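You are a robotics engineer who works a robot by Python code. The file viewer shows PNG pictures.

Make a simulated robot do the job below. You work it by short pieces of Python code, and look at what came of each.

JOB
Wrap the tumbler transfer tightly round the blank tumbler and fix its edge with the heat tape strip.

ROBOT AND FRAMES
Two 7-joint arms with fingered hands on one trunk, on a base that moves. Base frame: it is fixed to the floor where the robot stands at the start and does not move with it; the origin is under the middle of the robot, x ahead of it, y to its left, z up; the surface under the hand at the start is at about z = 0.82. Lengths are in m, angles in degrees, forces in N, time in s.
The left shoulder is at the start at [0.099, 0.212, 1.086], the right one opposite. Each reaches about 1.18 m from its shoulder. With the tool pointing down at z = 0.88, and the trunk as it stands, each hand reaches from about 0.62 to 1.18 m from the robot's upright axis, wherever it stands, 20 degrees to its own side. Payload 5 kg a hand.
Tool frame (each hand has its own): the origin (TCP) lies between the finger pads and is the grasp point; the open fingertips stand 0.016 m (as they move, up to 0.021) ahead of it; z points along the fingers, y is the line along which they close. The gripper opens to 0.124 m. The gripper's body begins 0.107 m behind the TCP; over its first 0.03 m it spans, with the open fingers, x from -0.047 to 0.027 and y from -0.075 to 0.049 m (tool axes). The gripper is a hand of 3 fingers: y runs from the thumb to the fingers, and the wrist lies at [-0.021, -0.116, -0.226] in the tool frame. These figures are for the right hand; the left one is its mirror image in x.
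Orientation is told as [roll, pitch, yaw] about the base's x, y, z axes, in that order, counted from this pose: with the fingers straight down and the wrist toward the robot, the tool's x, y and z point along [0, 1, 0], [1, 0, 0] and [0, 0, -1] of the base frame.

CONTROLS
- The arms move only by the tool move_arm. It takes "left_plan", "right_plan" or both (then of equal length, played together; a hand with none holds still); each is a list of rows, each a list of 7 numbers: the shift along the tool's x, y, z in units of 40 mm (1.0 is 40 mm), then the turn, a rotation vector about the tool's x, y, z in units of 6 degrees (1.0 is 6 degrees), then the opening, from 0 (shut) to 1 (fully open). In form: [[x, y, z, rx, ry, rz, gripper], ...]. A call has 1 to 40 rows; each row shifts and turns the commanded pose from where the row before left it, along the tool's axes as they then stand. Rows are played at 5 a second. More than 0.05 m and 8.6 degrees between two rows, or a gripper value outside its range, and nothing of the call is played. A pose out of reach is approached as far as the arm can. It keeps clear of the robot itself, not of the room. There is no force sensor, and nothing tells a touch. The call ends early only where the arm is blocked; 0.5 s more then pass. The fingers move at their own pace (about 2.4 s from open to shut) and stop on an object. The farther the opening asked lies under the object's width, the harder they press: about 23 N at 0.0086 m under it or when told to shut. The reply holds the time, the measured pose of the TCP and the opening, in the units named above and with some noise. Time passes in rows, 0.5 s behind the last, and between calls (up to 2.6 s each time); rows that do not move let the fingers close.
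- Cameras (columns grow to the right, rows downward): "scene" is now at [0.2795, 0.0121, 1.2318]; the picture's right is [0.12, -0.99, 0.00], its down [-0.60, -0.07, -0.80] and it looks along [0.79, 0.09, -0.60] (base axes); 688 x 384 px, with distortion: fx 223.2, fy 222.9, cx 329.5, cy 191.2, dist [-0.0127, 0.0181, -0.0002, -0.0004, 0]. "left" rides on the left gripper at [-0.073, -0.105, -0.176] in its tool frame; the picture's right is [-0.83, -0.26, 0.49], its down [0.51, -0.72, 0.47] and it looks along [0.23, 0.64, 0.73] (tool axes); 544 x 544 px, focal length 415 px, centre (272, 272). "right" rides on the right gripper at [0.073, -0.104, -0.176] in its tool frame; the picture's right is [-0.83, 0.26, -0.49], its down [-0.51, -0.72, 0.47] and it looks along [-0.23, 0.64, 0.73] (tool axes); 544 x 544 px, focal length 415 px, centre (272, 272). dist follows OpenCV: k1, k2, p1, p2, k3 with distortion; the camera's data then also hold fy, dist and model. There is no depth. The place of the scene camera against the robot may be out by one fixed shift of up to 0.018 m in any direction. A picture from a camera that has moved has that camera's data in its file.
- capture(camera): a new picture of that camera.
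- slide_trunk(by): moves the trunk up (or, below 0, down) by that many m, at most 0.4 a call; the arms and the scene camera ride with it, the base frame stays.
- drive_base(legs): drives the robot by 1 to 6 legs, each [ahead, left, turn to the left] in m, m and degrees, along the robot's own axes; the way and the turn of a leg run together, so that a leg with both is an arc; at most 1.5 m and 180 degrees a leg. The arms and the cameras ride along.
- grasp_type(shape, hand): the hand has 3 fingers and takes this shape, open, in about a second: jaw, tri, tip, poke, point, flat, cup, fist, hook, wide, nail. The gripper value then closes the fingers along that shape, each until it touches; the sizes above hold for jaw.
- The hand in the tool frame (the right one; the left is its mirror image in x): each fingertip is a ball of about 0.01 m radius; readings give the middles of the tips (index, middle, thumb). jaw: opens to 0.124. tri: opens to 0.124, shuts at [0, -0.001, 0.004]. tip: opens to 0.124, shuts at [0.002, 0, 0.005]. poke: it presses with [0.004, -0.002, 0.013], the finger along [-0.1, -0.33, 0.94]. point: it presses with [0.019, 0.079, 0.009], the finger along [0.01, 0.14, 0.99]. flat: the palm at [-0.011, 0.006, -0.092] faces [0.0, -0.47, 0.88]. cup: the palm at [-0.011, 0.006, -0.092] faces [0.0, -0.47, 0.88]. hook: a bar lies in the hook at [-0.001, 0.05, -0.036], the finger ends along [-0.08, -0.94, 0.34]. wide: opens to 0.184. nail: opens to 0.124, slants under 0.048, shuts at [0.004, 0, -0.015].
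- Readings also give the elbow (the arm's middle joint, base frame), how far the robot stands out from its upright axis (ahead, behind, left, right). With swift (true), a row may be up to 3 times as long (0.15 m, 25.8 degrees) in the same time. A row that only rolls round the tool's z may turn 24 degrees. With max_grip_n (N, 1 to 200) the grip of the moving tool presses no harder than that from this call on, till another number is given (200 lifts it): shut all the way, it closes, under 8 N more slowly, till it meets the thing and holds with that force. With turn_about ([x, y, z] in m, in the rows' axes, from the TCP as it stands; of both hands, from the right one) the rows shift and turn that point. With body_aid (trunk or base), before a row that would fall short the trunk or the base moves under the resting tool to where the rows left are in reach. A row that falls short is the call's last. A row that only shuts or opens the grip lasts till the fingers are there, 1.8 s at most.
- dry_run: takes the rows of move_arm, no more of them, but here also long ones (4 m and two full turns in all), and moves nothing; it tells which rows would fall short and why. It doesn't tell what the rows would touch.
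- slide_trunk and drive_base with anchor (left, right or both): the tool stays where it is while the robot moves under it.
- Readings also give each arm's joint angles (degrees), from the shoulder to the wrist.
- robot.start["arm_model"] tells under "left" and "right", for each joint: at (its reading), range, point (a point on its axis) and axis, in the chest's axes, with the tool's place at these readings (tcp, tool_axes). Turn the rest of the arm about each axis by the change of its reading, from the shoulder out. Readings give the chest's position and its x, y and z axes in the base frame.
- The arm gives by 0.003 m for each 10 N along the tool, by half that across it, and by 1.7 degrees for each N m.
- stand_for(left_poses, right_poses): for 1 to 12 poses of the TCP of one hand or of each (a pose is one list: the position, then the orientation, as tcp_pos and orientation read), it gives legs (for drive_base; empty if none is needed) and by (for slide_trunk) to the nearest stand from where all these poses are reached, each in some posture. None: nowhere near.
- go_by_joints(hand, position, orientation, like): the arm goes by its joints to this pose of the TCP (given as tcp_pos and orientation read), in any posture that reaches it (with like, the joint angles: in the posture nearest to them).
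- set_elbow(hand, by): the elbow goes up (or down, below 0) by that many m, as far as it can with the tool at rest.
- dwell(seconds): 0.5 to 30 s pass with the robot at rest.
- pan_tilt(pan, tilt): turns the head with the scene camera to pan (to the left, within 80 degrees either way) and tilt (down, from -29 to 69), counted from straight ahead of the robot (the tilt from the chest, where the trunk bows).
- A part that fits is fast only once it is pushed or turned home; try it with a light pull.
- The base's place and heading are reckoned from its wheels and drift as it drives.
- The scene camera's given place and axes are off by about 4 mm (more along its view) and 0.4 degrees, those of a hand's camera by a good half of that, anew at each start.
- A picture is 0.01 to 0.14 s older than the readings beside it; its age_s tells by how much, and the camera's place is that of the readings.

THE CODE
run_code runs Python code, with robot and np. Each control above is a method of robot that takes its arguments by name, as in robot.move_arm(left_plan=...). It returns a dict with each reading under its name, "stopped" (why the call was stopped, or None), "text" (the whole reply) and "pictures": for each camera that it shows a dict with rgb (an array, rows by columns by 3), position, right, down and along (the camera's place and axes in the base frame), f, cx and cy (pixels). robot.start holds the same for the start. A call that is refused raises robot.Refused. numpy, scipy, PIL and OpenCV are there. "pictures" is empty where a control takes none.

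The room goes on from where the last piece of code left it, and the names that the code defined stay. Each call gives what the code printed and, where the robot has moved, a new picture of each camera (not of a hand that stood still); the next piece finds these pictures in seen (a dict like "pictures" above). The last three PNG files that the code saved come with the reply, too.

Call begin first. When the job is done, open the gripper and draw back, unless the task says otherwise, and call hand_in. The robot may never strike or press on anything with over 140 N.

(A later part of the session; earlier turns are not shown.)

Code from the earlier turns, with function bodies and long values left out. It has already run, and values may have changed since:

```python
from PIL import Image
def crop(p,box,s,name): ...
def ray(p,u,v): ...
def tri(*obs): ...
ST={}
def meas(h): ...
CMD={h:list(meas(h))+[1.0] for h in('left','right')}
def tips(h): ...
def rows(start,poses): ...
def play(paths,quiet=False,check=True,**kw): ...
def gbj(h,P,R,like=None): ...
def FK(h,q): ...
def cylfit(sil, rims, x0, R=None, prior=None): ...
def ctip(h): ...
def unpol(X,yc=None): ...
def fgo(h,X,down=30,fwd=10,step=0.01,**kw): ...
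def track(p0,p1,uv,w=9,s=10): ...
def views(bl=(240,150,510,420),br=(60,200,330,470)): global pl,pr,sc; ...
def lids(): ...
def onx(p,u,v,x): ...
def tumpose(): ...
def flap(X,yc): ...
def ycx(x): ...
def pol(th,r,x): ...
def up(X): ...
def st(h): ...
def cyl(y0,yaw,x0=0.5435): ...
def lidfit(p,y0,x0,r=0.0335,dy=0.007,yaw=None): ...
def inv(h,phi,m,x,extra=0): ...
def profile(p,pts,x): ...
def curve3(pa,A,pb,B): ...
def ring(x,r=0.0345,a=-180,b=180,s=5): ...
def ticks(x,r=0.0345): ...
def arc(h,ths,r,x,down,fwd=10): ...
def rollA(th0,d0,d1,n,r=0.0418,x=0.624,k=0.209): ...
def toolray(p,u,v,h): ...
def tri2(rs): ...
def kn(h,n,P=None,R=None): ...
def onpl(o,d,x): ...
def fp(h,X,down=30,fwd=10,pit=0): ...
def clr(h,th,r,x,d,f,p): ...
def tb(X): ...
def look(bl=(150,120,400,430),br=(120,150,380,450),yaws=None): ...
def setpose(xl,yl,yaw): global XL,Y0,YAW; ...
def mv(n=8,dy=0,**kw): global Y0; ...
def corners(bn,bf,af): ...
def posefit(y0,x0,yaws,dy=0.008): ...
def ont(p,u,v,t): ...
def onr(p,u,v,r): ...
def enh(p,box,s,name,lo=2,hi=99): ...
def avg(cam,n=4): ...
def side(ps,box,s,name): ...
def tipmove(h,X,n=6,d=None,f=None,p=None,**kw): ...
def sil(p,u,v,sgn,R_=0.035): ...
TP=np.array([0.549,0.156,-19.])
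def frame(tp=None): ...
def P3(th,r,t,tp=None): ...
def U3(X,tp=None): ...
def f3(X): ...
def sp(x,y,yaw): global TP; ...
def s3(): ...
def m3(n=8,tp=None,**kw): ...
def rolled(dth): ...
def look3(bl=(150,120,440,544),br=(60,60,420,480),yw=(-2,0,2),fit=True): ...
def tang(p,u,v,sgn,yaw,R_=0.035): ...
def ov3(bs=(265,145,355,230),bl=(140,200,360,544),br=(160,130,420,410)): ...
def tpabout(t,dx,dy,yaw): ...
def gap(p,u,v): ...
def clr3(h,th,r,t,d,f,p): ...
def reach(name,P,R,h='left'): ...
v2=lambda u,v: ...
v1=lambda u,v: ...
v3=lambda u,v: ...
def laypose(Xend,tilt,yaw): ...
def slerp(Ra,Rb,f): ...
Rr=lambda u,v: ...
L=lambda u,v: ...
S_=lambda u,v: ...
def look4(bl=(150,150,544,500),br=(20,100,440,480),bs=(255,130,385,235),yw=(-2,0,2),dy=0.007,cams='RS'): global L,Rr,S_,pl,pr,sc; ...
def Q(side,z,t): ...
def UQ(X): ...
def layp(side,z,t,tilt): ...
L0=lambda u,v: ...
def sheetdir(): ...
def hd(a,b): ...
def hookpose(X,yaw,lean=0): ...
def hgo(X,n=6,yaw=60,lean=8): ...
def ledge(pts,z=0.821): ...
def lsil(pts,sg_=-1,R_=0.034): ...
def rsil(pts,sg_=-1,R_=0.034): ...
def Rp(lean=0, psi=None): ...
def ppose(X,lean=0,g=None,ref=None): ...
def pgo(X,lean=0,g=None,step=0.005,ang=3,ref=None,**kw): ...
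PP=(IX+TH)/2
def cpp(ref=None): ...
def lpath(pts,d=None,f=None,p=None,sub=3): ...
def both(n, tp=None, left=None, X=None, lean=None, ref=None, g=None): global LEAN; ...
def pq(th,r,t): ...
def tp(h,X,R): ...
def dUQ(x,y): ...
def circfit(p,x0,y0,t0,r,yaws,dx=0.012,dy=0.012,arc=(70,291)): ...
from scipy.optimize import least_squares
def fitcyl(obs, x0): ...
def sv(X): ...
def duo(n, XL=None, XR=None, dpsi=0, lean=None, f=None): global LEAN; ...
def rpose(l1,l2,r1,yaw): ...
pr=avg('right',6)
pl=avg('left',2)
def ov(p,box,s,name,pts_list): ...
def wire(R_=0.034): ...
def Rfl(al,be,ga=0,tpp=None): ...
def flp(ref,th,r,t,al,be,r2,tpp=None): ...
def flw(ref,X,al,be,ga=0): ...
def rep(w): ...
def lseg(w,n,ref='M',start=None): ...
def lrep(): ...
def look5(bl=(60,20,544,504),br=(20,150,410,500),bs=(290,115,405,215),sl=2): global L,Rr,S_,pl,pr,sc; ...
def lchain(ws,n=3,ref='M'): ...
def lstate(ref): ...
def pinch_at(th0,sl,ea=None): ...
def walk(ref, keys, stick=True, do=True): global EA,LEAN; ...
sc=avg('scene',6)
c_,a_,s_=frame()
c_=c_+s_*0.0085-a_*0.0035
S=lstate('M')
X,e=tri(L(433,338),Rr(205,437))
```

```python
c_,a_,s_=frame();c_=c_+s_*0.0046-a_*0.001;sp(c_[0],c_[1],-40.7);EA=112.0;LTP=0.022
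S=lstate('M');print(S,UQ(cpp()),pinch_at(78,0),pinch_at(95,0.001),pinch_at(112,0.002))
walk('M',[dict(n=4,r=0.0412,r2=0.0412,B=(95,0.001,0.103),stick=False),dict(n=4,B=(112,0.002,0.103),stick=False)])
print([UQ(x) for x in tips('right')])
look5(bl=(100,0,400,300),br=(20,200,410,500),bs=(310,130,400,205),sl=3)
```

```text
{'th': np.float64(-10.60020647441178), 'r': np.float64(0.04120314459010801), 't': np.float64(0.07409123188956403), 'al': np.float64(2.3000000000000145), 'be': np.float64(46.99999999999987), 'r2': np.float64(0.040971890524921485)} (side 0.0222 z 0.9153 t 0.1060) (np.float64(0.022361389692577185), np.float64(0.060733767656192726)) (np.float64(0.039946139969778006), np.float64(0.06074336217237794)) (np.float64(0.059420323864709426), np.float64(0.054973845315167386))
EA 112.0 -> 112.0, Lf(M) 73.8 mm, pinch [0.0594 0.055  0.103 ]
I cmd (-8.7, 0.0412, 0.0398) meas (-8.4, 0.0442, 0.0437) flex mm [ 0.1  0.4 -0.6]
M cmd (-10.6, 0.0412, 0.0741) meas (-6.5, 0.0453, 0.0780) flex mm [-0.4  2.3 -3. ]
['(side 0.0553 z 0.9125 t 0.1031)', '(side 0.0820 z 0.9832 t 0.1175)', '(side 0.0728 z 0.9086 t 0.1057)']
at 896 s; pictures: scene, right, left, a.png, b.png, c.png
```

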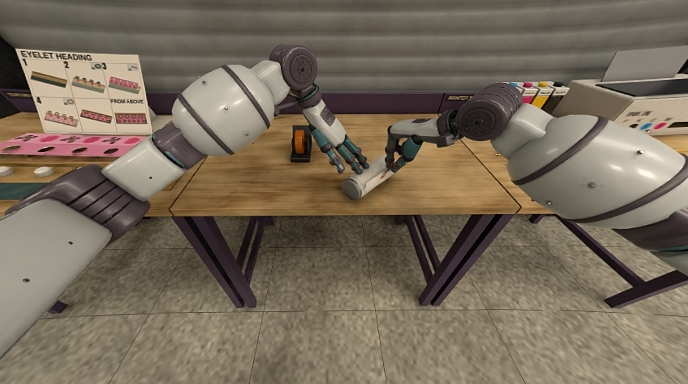

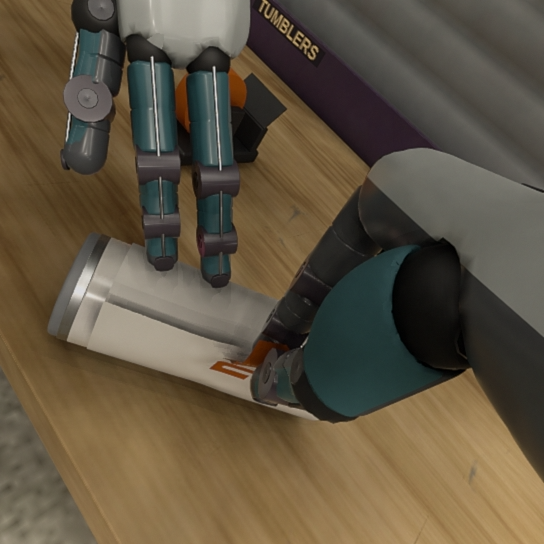

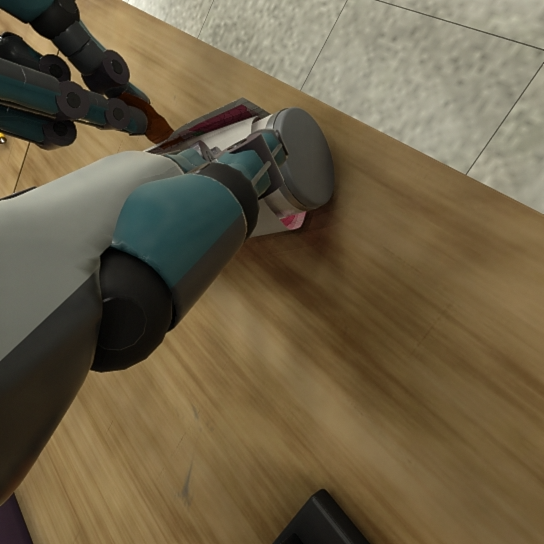

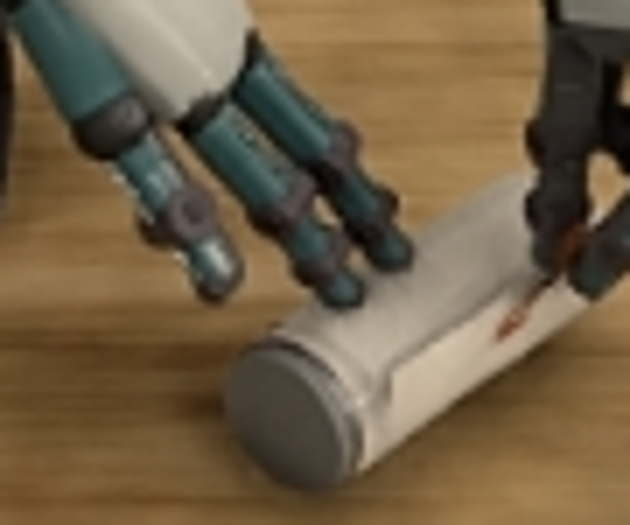

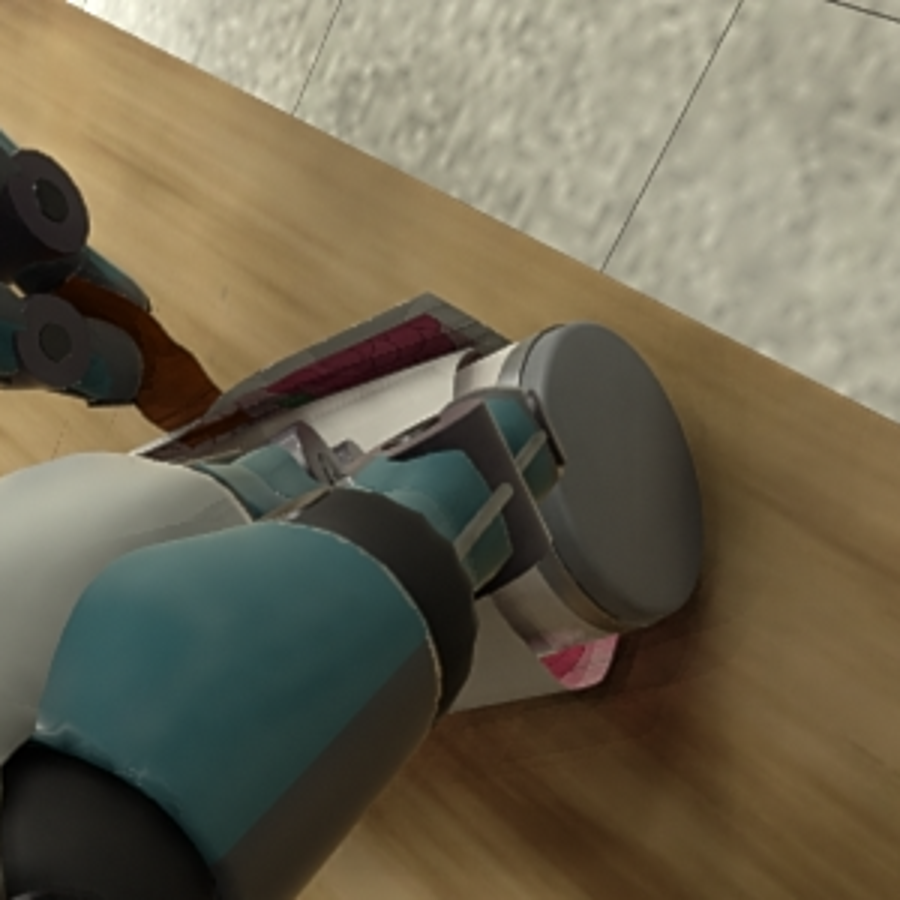

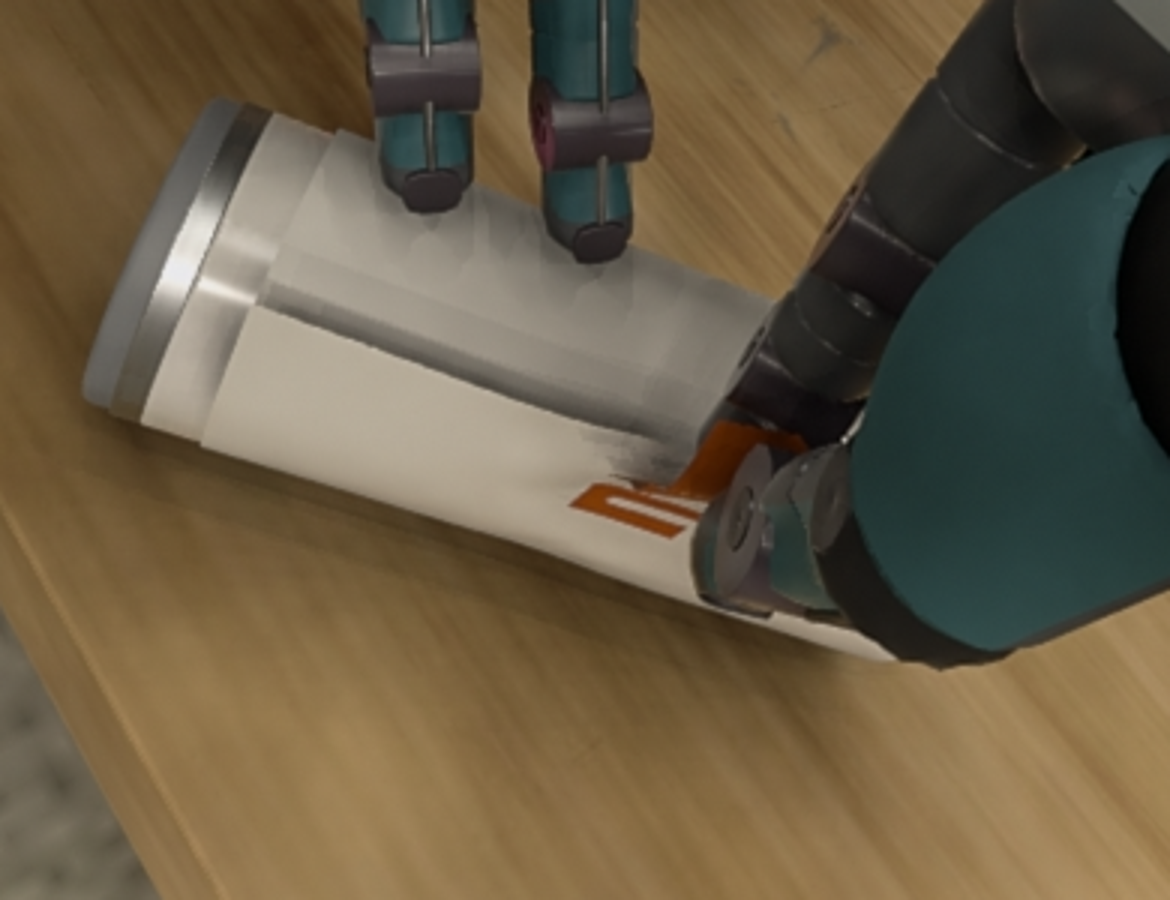

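```python
print(TP)
print('body',rsil([(274,113),(330,134)]),rsil([(142,424),(198,441)],1))
print('A left sil',rsil([(340,128),(775,300)],R_=0.0345))
print('B right sil',rsil([(203,446),(520,545)],1,0.0345),rsil([(520,545),(860,655)],1,0.0345))
print('L left bulge',lsil([(452,712),(585,688)],-1,0.0345),'body',lsil([(545,657),(630,630)],-1))
print('L',circfit(pl,TP[0],TP[1],0,0.031,[-42],dx=0.009,dy=0.009,arc=(60,300)))
X,e=tri(L(428,291),Rr(257,305));print('B near corner',UQ(X),e)
X,e=tri(L(222,395),Rr(640,437));print('B edge near tape',UQ(X),f3(X),e)
X,e=tri(L(222,395),Rr(625,478));print('tape leaves',UQ(X),f3(X),e)
pl=avg('left',4);pr=avg('right',4);sc=avg('scene',6)
crop(pl,(110,80,280,180),6,'a.png');crop(pr,(180,310,310,410),8,'b.png');crop(sc,(350,135,410,195),14,'c.png')
```

```text
[  0.6247   0.0244 -40.7   ]
body (-45.3, '(side 0.0001 z 0.8548 t 0.0147)', '(side 0.0010 z 0.8548 t 0.0264)') (-46.5, '(side -0.0001 z 0.8548 t 0.0096)', '(side 0.0010 z 0.8548 t 0.0206)')
A left sil (-46.4, '(side -0.0010 z 0.8548 t 0.0280)', '(side 0.0097 z 0.8548 t 0.1346)')
B right sil (-47.1, '(side 0.0013 z 0.8548 t 0.0218)', '(side 0.0090 z 0.8548 t 0.0896)') (-47.8, '(side 0.0090 z 0.8548 t 0.0896)', '(side 0.0196 z 0.8548 t 0.1758)')
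L left bulge (130.2, '(side -0.0016 z 0.8548 t 0.0695)', '(side -0.0082 z 0.8548 t 0.0284)') body (135.3, '(side 0.0023 z 0.8548 t 0.0386)', '(side 0.0006 z 0.8548 t 0.0141)')
L (np.float64(0.125), np.float64(0.6223), np.float64(0.025), -42)
B near corner (side 0.0377 z 0.8929 t 0.0193) [0.0012, 0.0012]
B edge near tape (side 0.0466 z 0.8927 t 0.0888) (50.9, 0.0600, 0.0888) [0.0033, 0.0033]
tape leaves (side 0.0506 z 0.8872 t 0.0910) (57.4, 0.0601, 0.0910) [0.0007, 0.0007]
at 896 s; pictures: a.png, b.png, c.png
```

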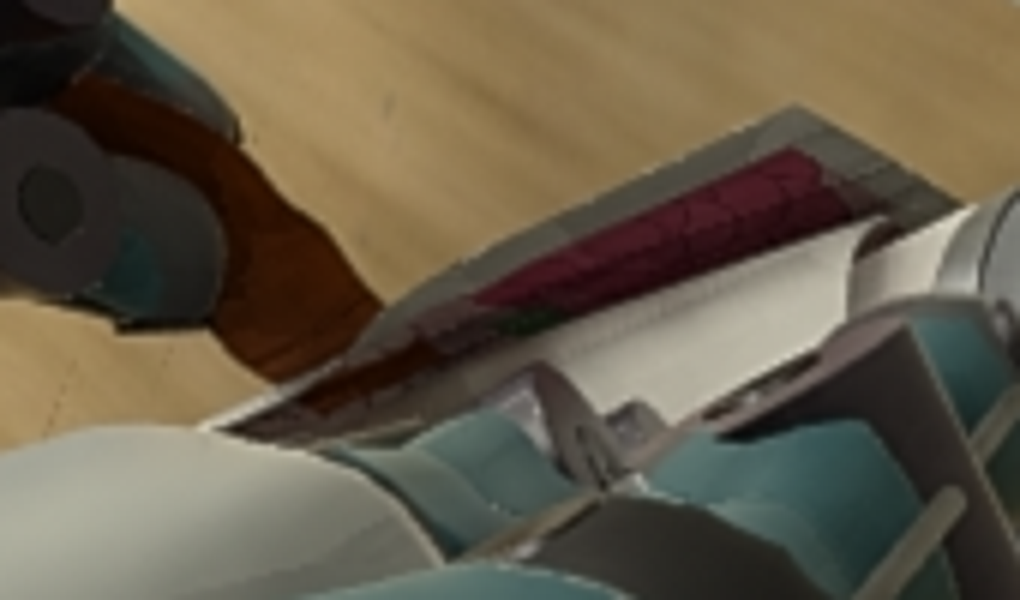

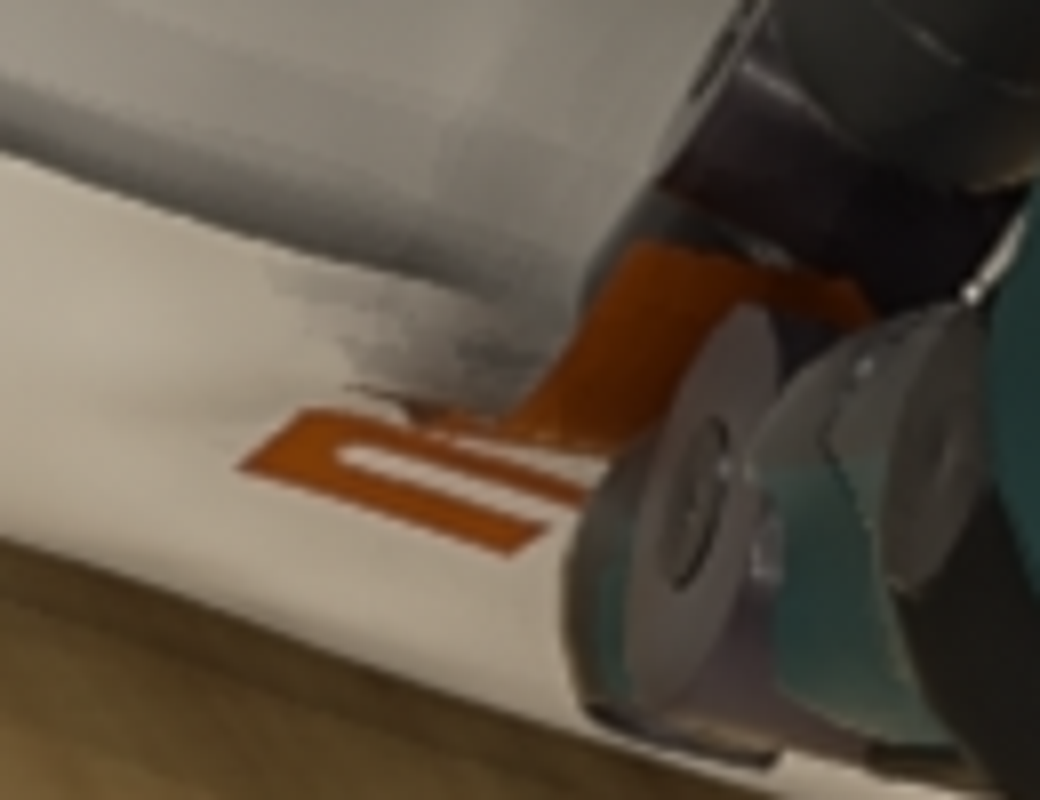

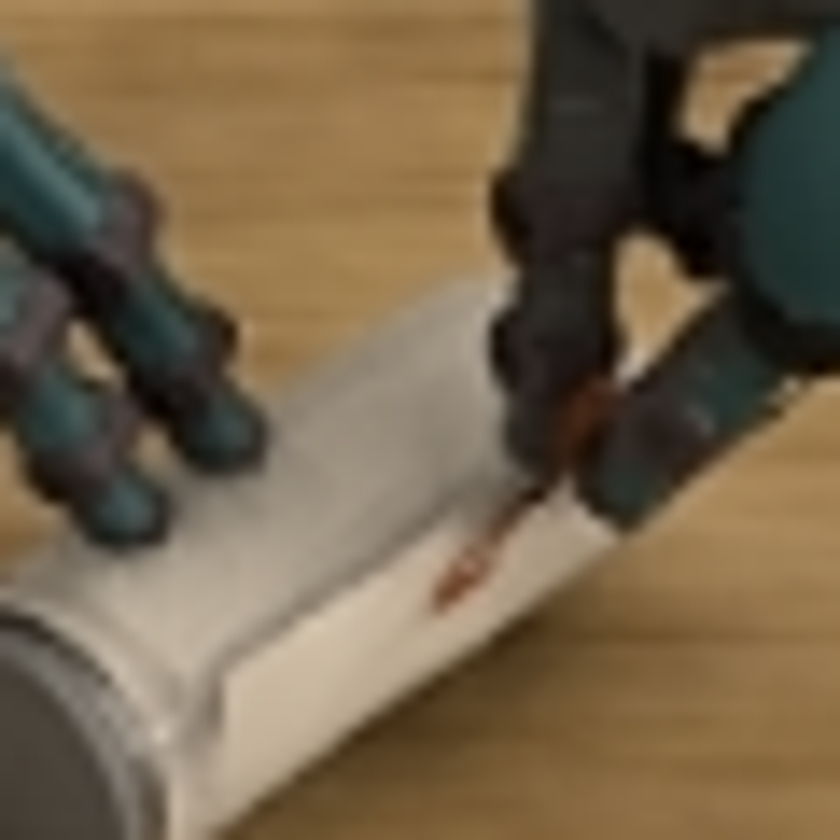

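```python
SS=lambda u,v:(sc,350+u/14,135+v/14)
def planes(obs):
    # silhouette rays -> fit axis (side0,z0,side1,z1) at t=0 and t=0.17
    c_,a_,s_=frame()
    def f(x):
        A=c_+s_*x[0]+[0,0,x[1]];B=c_+a_*0.17+s_*x[2]+[0,0,x[3]];ax=(B-A)/np.linalg.norm(B-A);e=[]
        for (p,u,v),sg_,R_ in obs:
            o,d=ray(p,u,v);n=np.cross(d,ax);n/=np.linalg.norm(n)
            if (n@s_)*sg_<0:n=-n
            e.append(n@(o-A)-R_)
        return np.array(e)*1000
    r=least_squares(f,np.zeros(4),x_scale=0.001);return (r.x*1000).round(1),r.fun.round(1)
ob=[(Rr(274,113),-1,.034),(Rr(142,424),1,.034),(Rr(198,441),1,.034),(Rr(775,300),-1,.035),(Rr(520,545),1,.035),(Rr(860,655),1,.035),(L(630,630),-1,.034),(L(545,657),-1,.034),(L(520,343),1,.034),(SS(275,392),-1,.035),(SS(430,290),-1,.035),(SS(215,832),1,.035),(SS(600,545),1,.035)]
print(planes(ob))
print(planes(ob[:9]))
lrep();print(ST['right_fingertips'],UQ(cpp()),UQ(meas('right')[0]+meas('right')[1]@PP))
```

```text
(array([-1.6, -0.5, 21.5,  7.8]), array([-0. ,  0. ,  0. , -0.1,  0. ,  1.3, -0.7,  1.2,  0.2,  0.5,  0.8,  0.2, -0.3]))
(array([-1.7, -0.3, 21.4,  6.3]), array([-0.2,  0.2,  0.1,  0.6, -0.3,  0.6, -0.7,  1.1,  0.2]))
I cmd (-8.7, 0.0412, 0.0398) meas (-8.4, 0.0442, 0.0437) flex mm [ 0.1  0.4 -0.6]
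M cmd (-10.6, 0.0412, 0.0741) meas (-6.5, 0.0453, 0.0780) flex mm [-0.4  2.3 -3. ]
[[0.004, 0.0054, 0.0046], [-0.0128, -0.0023, -0.0701], [-0.0032, -0.0112, 0.0048]] (side 0.0594 z 0.9098 t 0.1030) (side 0.0629 z 0.9101 t 0.1035)
at 896 s; pictures: none, as the robot has not moved
```

```python
walk('M',[dict(n=6,P=(0.043,0.052,0.103),stick=False)])
print([UQ(x) for x in tips('right')])
look5(bl=(100,0,400,300),br=(20,200,410,500),bs=(310,130,410,205),sl=3)
```

```text
EA 112.0 -> 112.0, Lf(M) 73.8 mm, pinch [0.043 0.052 0.103]
I cmd (-8.7, 0.0412, 0.0398) meas (-8.8, 0.0440, 0.0436) flex mm [ 0.1  0.4 -0.6]
M cmd (-10.6, 0.0412, 0.0741) meas (-11.8, 0.0434, 0.0782) flex mm [0.3 0.2 0.5]
['(side 0.0371 z 0.9084 t 0.1030)', '(side 0.0640 z 0.9791 t 0.1173)', '(side 0.0546 z 0.9045 t 0.1055)']
at 898 s; pictures: scene, right, a.png, b.png, c.png
```

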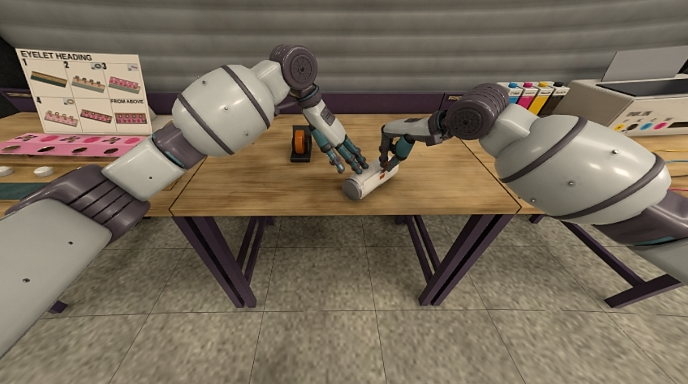

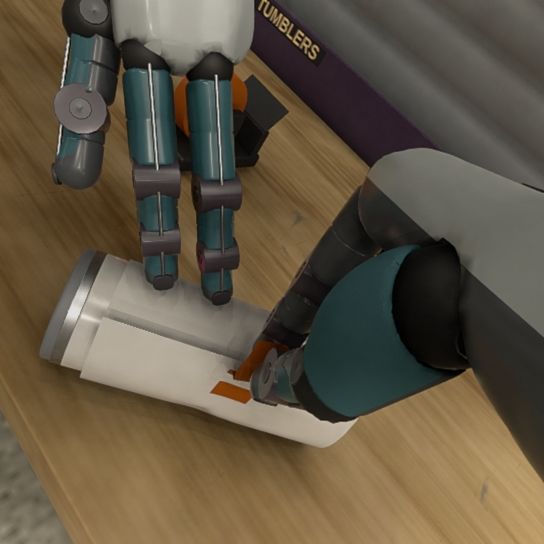

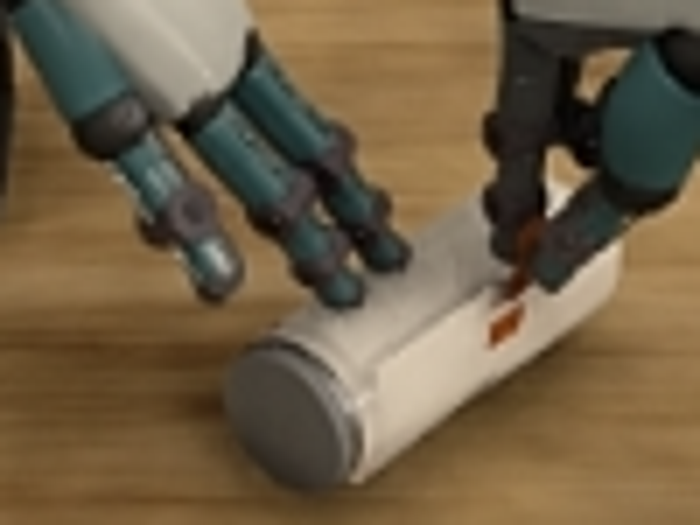

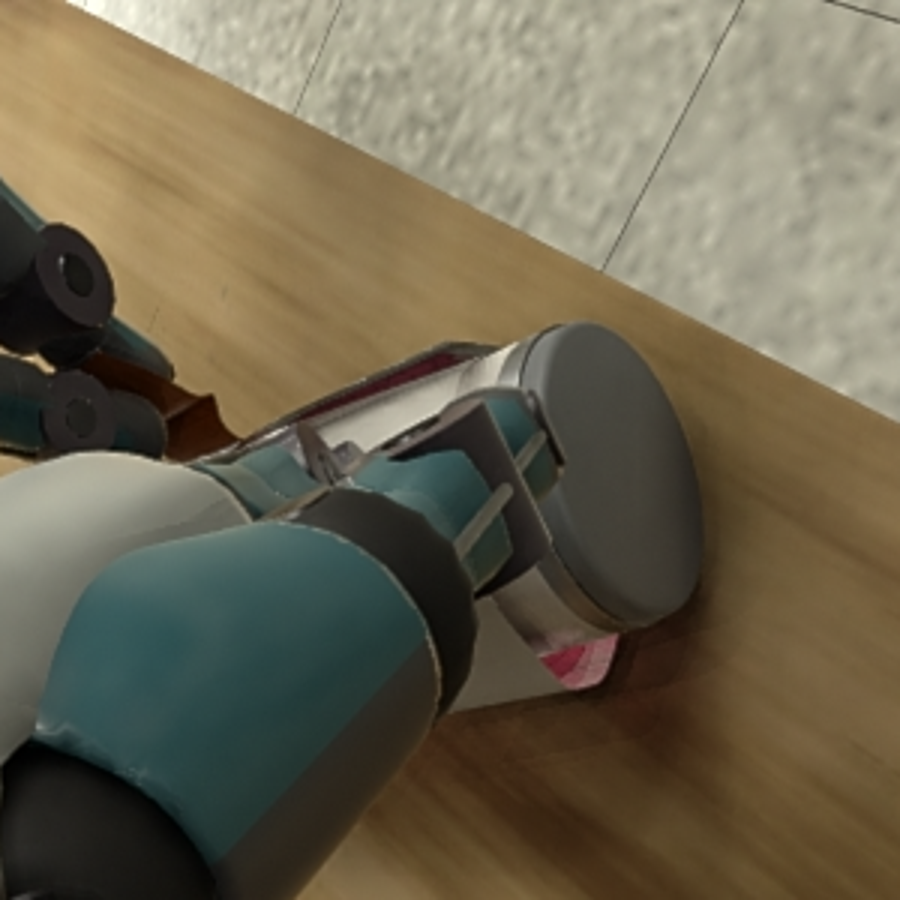

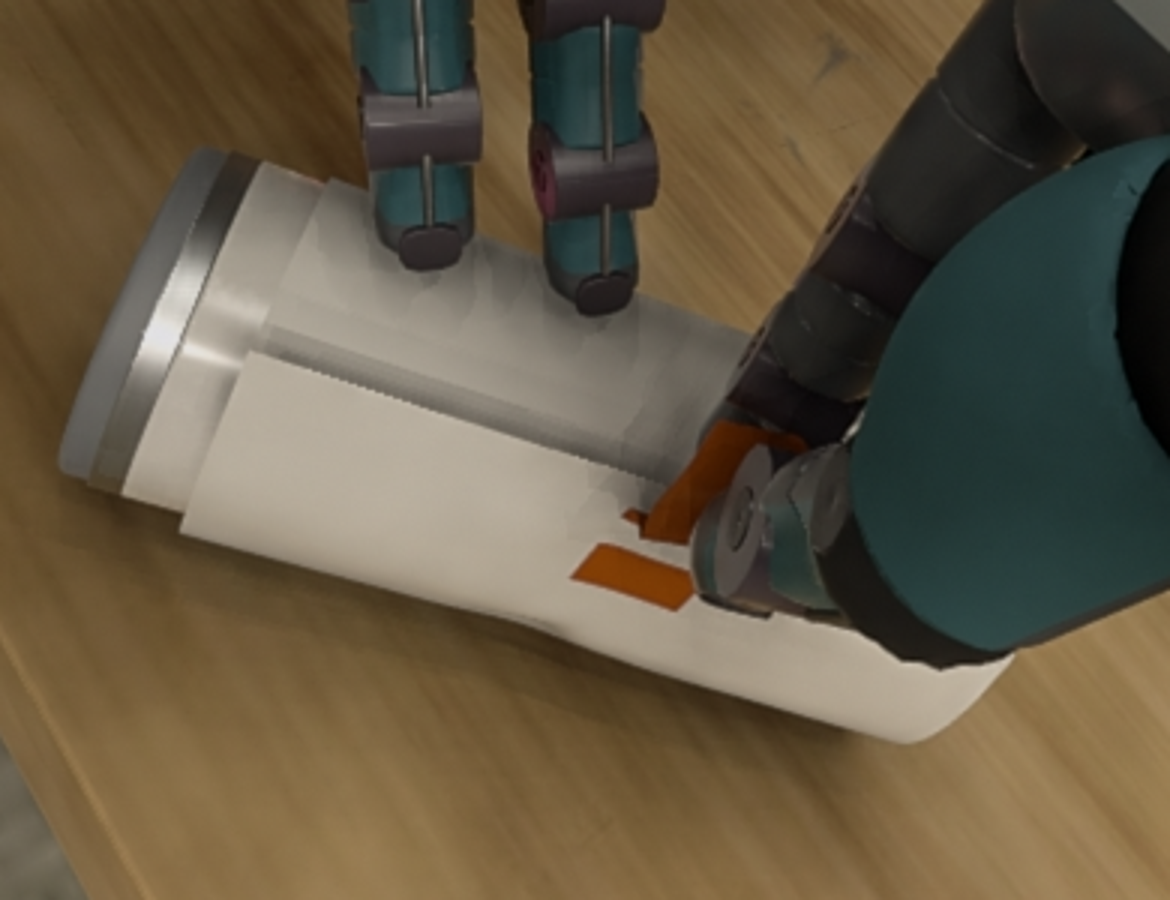

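```python
ob=[(Rr(263,163),-1,.034),(Rr(325,183),-1,.034),(Rr(124,495),1,.034),(Rr(180,512),1,.034),(Rr(750,333),-1,.035),(L(630,630),-1,.034),(L(545,657),-1,.034),(L(520,343),1,.034)]
print(planes(ob))
print('A left sil',rsil([(335,180),(750,333)],R_=0.0345))
print('B right sil',rsil([(183,533),(520,620)],1,0.0345),rsil([(640,668),(900,742)],1,0.0345))
walk('M',[dict(n=2,r=0.046,r2=0.046,stick=False),dict(n=3,r=0.049,r2=0.049,stick=False)])
look5(bl=(100,0,400,300),br=(20,200,410,500),bs=(310,130,410,205),sl=3)
```

```text
(array([-0.8,  0.4, 12.1, -0.5]), array([-0.1,  0.3, -0.1,  0.3, -0. , -0.1,  0. , -0.1]))
A left sil (-45.8, '(side -0.0005 z 0.8548 t 0.0280)', '(side 0.0081 z 0.8548 t 0.1242)')
B right sil (-45.5, '(side 0.0045 z 0.8548 t 0.0206)', '(side 0.0102 z 0.8548 t 0.0874)') (-47.3, '(side 0.0162 z 0.8548 t 0.1141)', '(side 0.0237 z 0.8548 t 0.1782)')
EA 112.0 -> 112.0, Lf(M) 73.8 mm, pinch [0.043 0.052 0.103]
I cmd (-9.0, 0.0490, 0.0398) meas (-10.8, 0.0498, 0.0431) flex mm [ 0.3 -1.2  0.7]
M cmd (-10.6, 0.0490, 0.0741) meas (-11.1, 0.0494, 0.0779) flex mm [0.3 0.2 0.5]
at 899 s; pictures: scene, left, a.png, b.png, c.png
```

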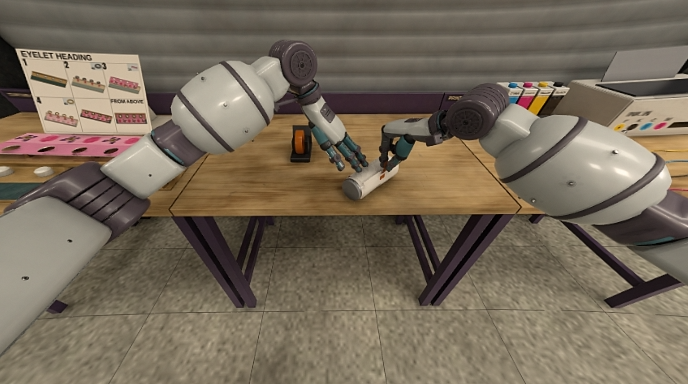

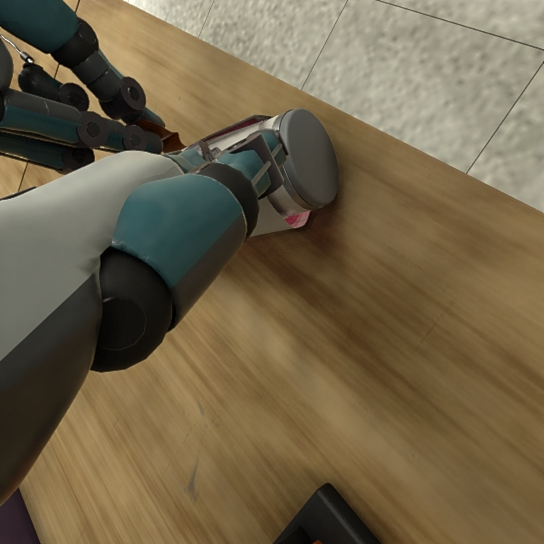

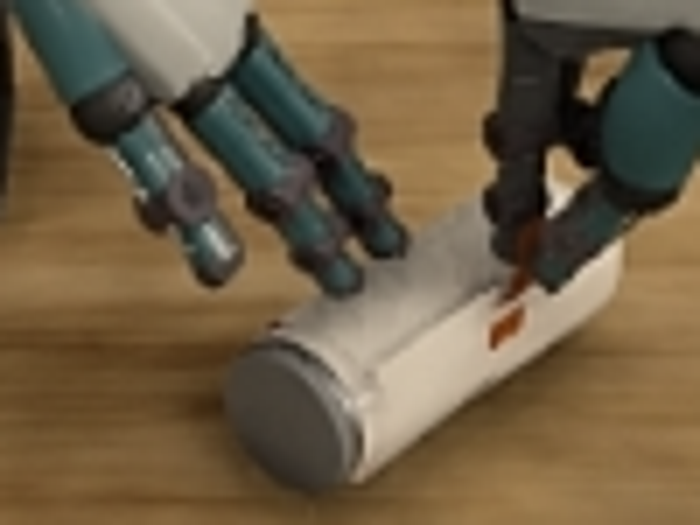

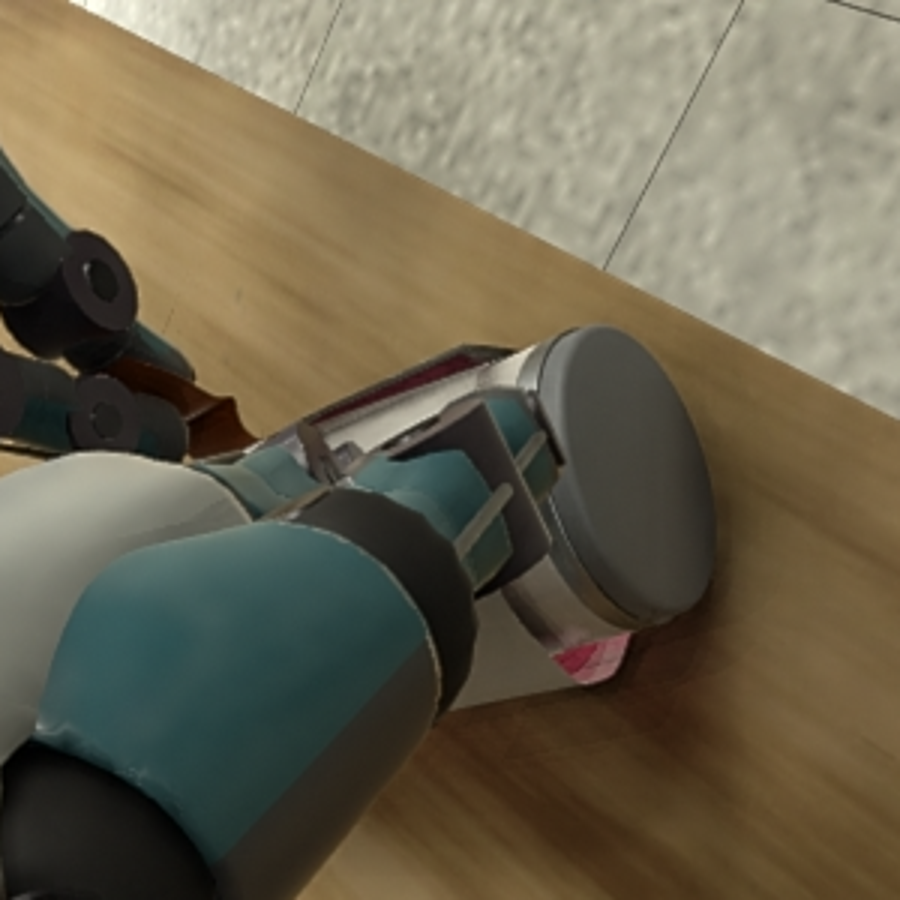

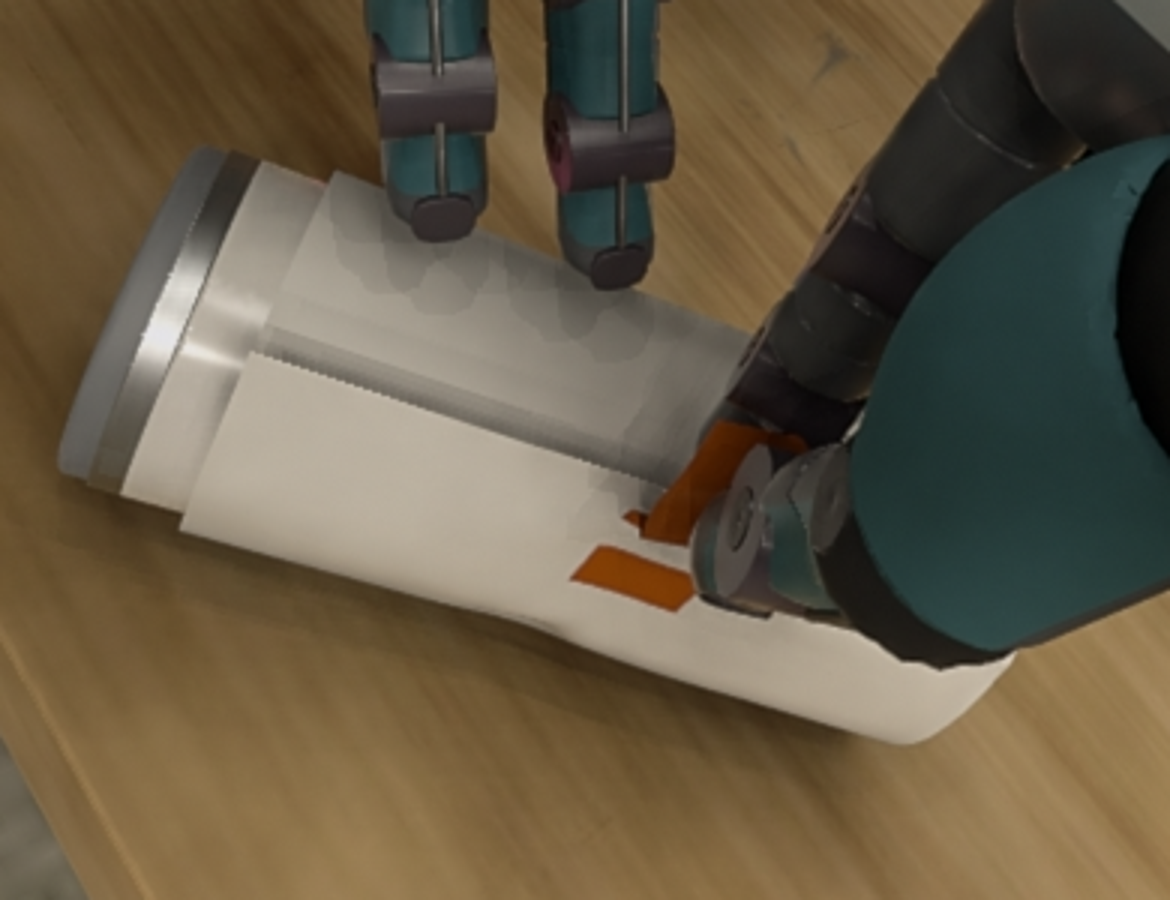

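```python
c_,a_,s_=frame();c_=c_-s_*0.0008;sp(c_[0],c_[1],-45.1)
w1=flw('M',Q(-0.015,0.94,0.05),10,47);w2=flw('M',Q(-0.012,0.93,-0.03),50,42);w3=flw('M',Q(-0.003,0.875,-0.030),56,40);w4=flw('M',Q(0,0.854,-0.016),56,40)
for w in (w1,w2,w3,w4): rep(w)
ps=lchain([w1,w2,w3,w4],[4,10,5,3])
print(robot.dry_run(left_plan=rows(CMD['left'],ps))['text'])
```

```text
I(-6.1, 0.0857, 0.0162) M(-10.0, 0.0865, 0.0500) T(-10.8, 0.1173, -0.0438) f [ 0.55  0.5  -0.67] wr (side -0.1334 z 1.2002 t -0.0913) cam (side -0.1046 z 1.1242 t -0.1610) (array([104.,  29., -55.,  94.,  77., -91., -53.]), np.float64(0.0), np.float64(0.0))
I(10.8, 0.0766, -0.0521) M(-9.1, 0.0762, -0.0300) T(21.9, 0.1111, -0.1082) f [ 0.13  0.78 -0.61] wr (side -0.0261 z 1.1769 t -0.2313) cam (side 0.0449 z 1.1026 t -0.2611) (array([ 92.,  37., -48., 123.,  62., -98.,  -1.]), np.float64(0.0), np.float64(0.0))
I(51.6, 0.0325, -0.0492) M(-8.4, 0.0204, -0.0300) T(50.7, 0.0745, -0.1030) f [ 0.06  0.81 -0.59] wr (side -0.0008 z 1.1161 t -0.2388) cam (side 0.0745 z 1.0426 t -0.2588) (array([ 84.,  36., -48., 126.,  52., -97.,   4.]), np.float64(0.0), np.float64(0.0))
I(91.6, 0.0285, -0.0352) M(180.0, 0.0008, -0.0160) T(66.7, 0.0661, -0.0890) f [ 0.06  0.81 -0.59] wr (side 0.0022 z 1.0951 t -0.2248) cam (side 0.0775 z 1.0216 t -0.2448) (array([ 82.,  34., -49., 124.,  50., -96.,   3.]), np.float64(0.0), np.float64(0.0))
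every row is in reach
left fingertips at the last pose, as now bent (base frame): [[0.585, 0.166, 0.854], [0.619, 0.161, 0.855], [0.534, 0.199, 0.881]]
at 899 s; pictures: scene
```

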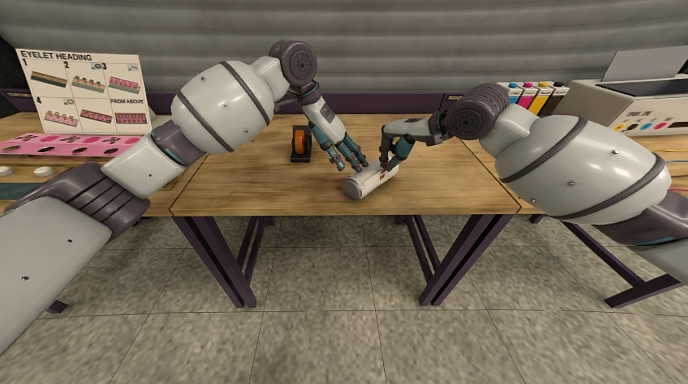

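```python
play({'left':ps[:14]},quiet=True)
p1=avg('left',2);Image.fromarray(p1['rgb']).crop((60,0,460,300)).resize((1200,900),Image.BICUBIC).save('d.png')
play({'left':ps[14:]},quiet=True);lrep()
pl=avg('left',2);pr=avg('right',2)
crop(pl,(60,0,400,260),3,'b.png');crop(pr,(0,200,410,500),2.5,'c.png')
```

```text
I cmd (91.6, 0.0285, -0.0352) meas (95.2, 0.0272, -0.0335) flex mm [ 0.3 -1.2  0.7]
M cmd (180.0, 0.0008, -0.0160) meas (-155.1, 0.0024, -0.0128) flex mm [0.3 0.2 0.5]
at 905 s; pictures: scene, left, d.png, b.png, c.png
```

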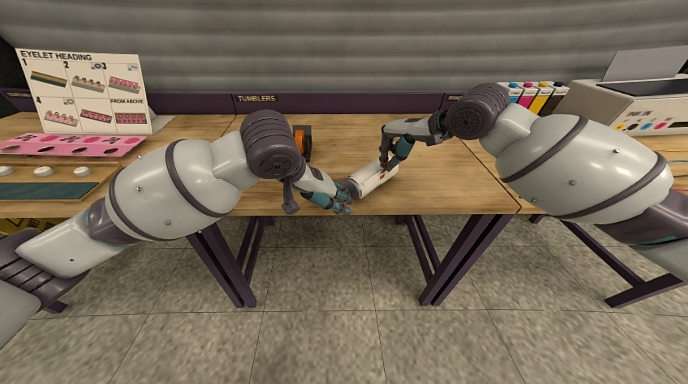

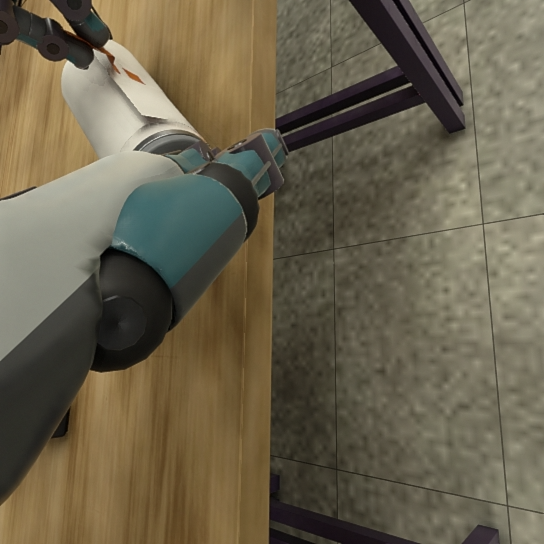

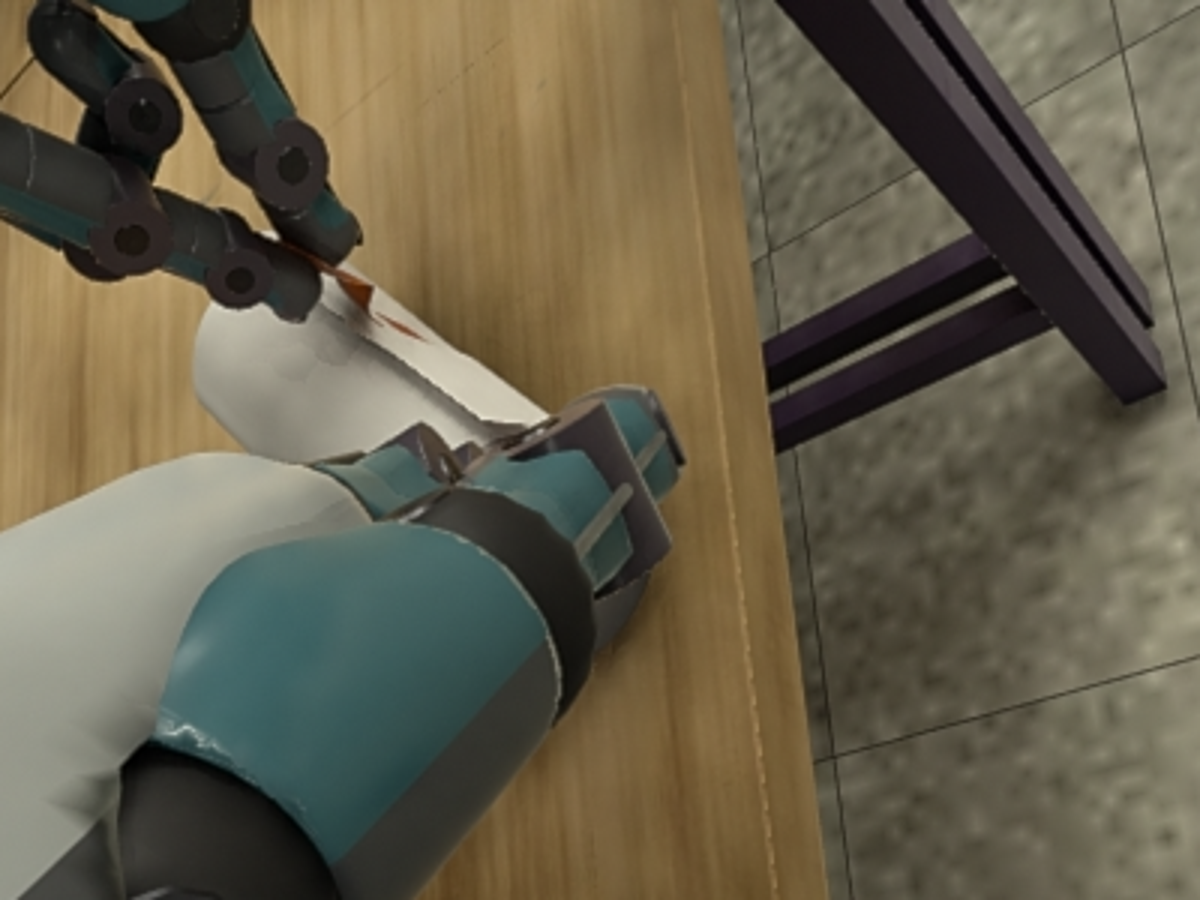

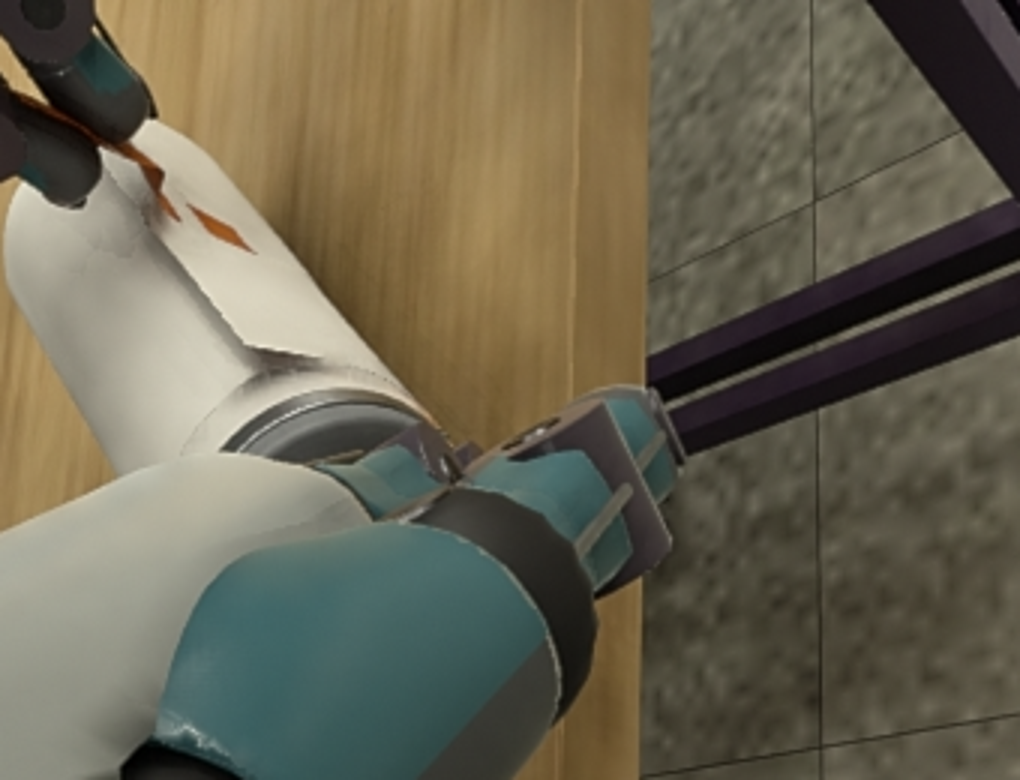

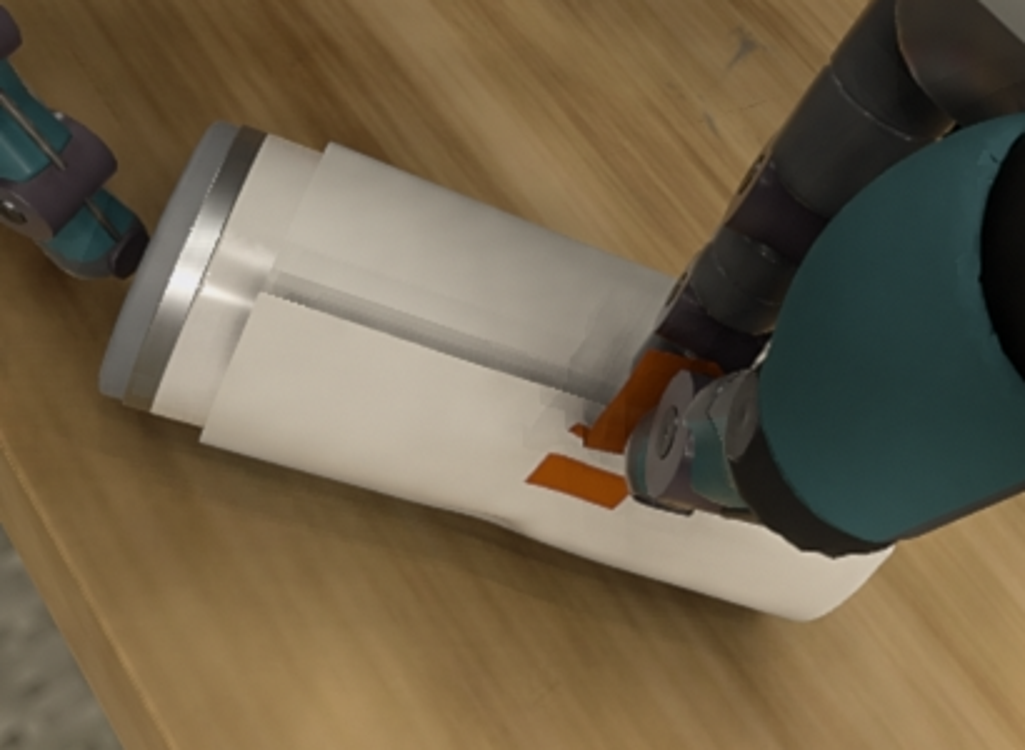

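```python
play({'left':lseg(flw('M',Q(0,0.855,-0.003),56,40),8)},quiet=True);lrep()
pl=avg('left',2);pr=avg('right',2)
crop(pl,(60,0,400,260),3,'b.png');crop(pr,(0,200,410,500),2.5,'c.png')
```

```text
I cmd (89.6, 0.0285, -0.0222) meas (87.8, 0.0270, -0.0231) flex mm [ 0.3 -1.2  0.7]
M cmd (0.0, 0.0002, -0.0030) meas (4.1, 0.0023, -0.0020) flex mm [-0.5  0.7 -0.9]
at 907 s; pictures: scene, left, b.png, c.png
```

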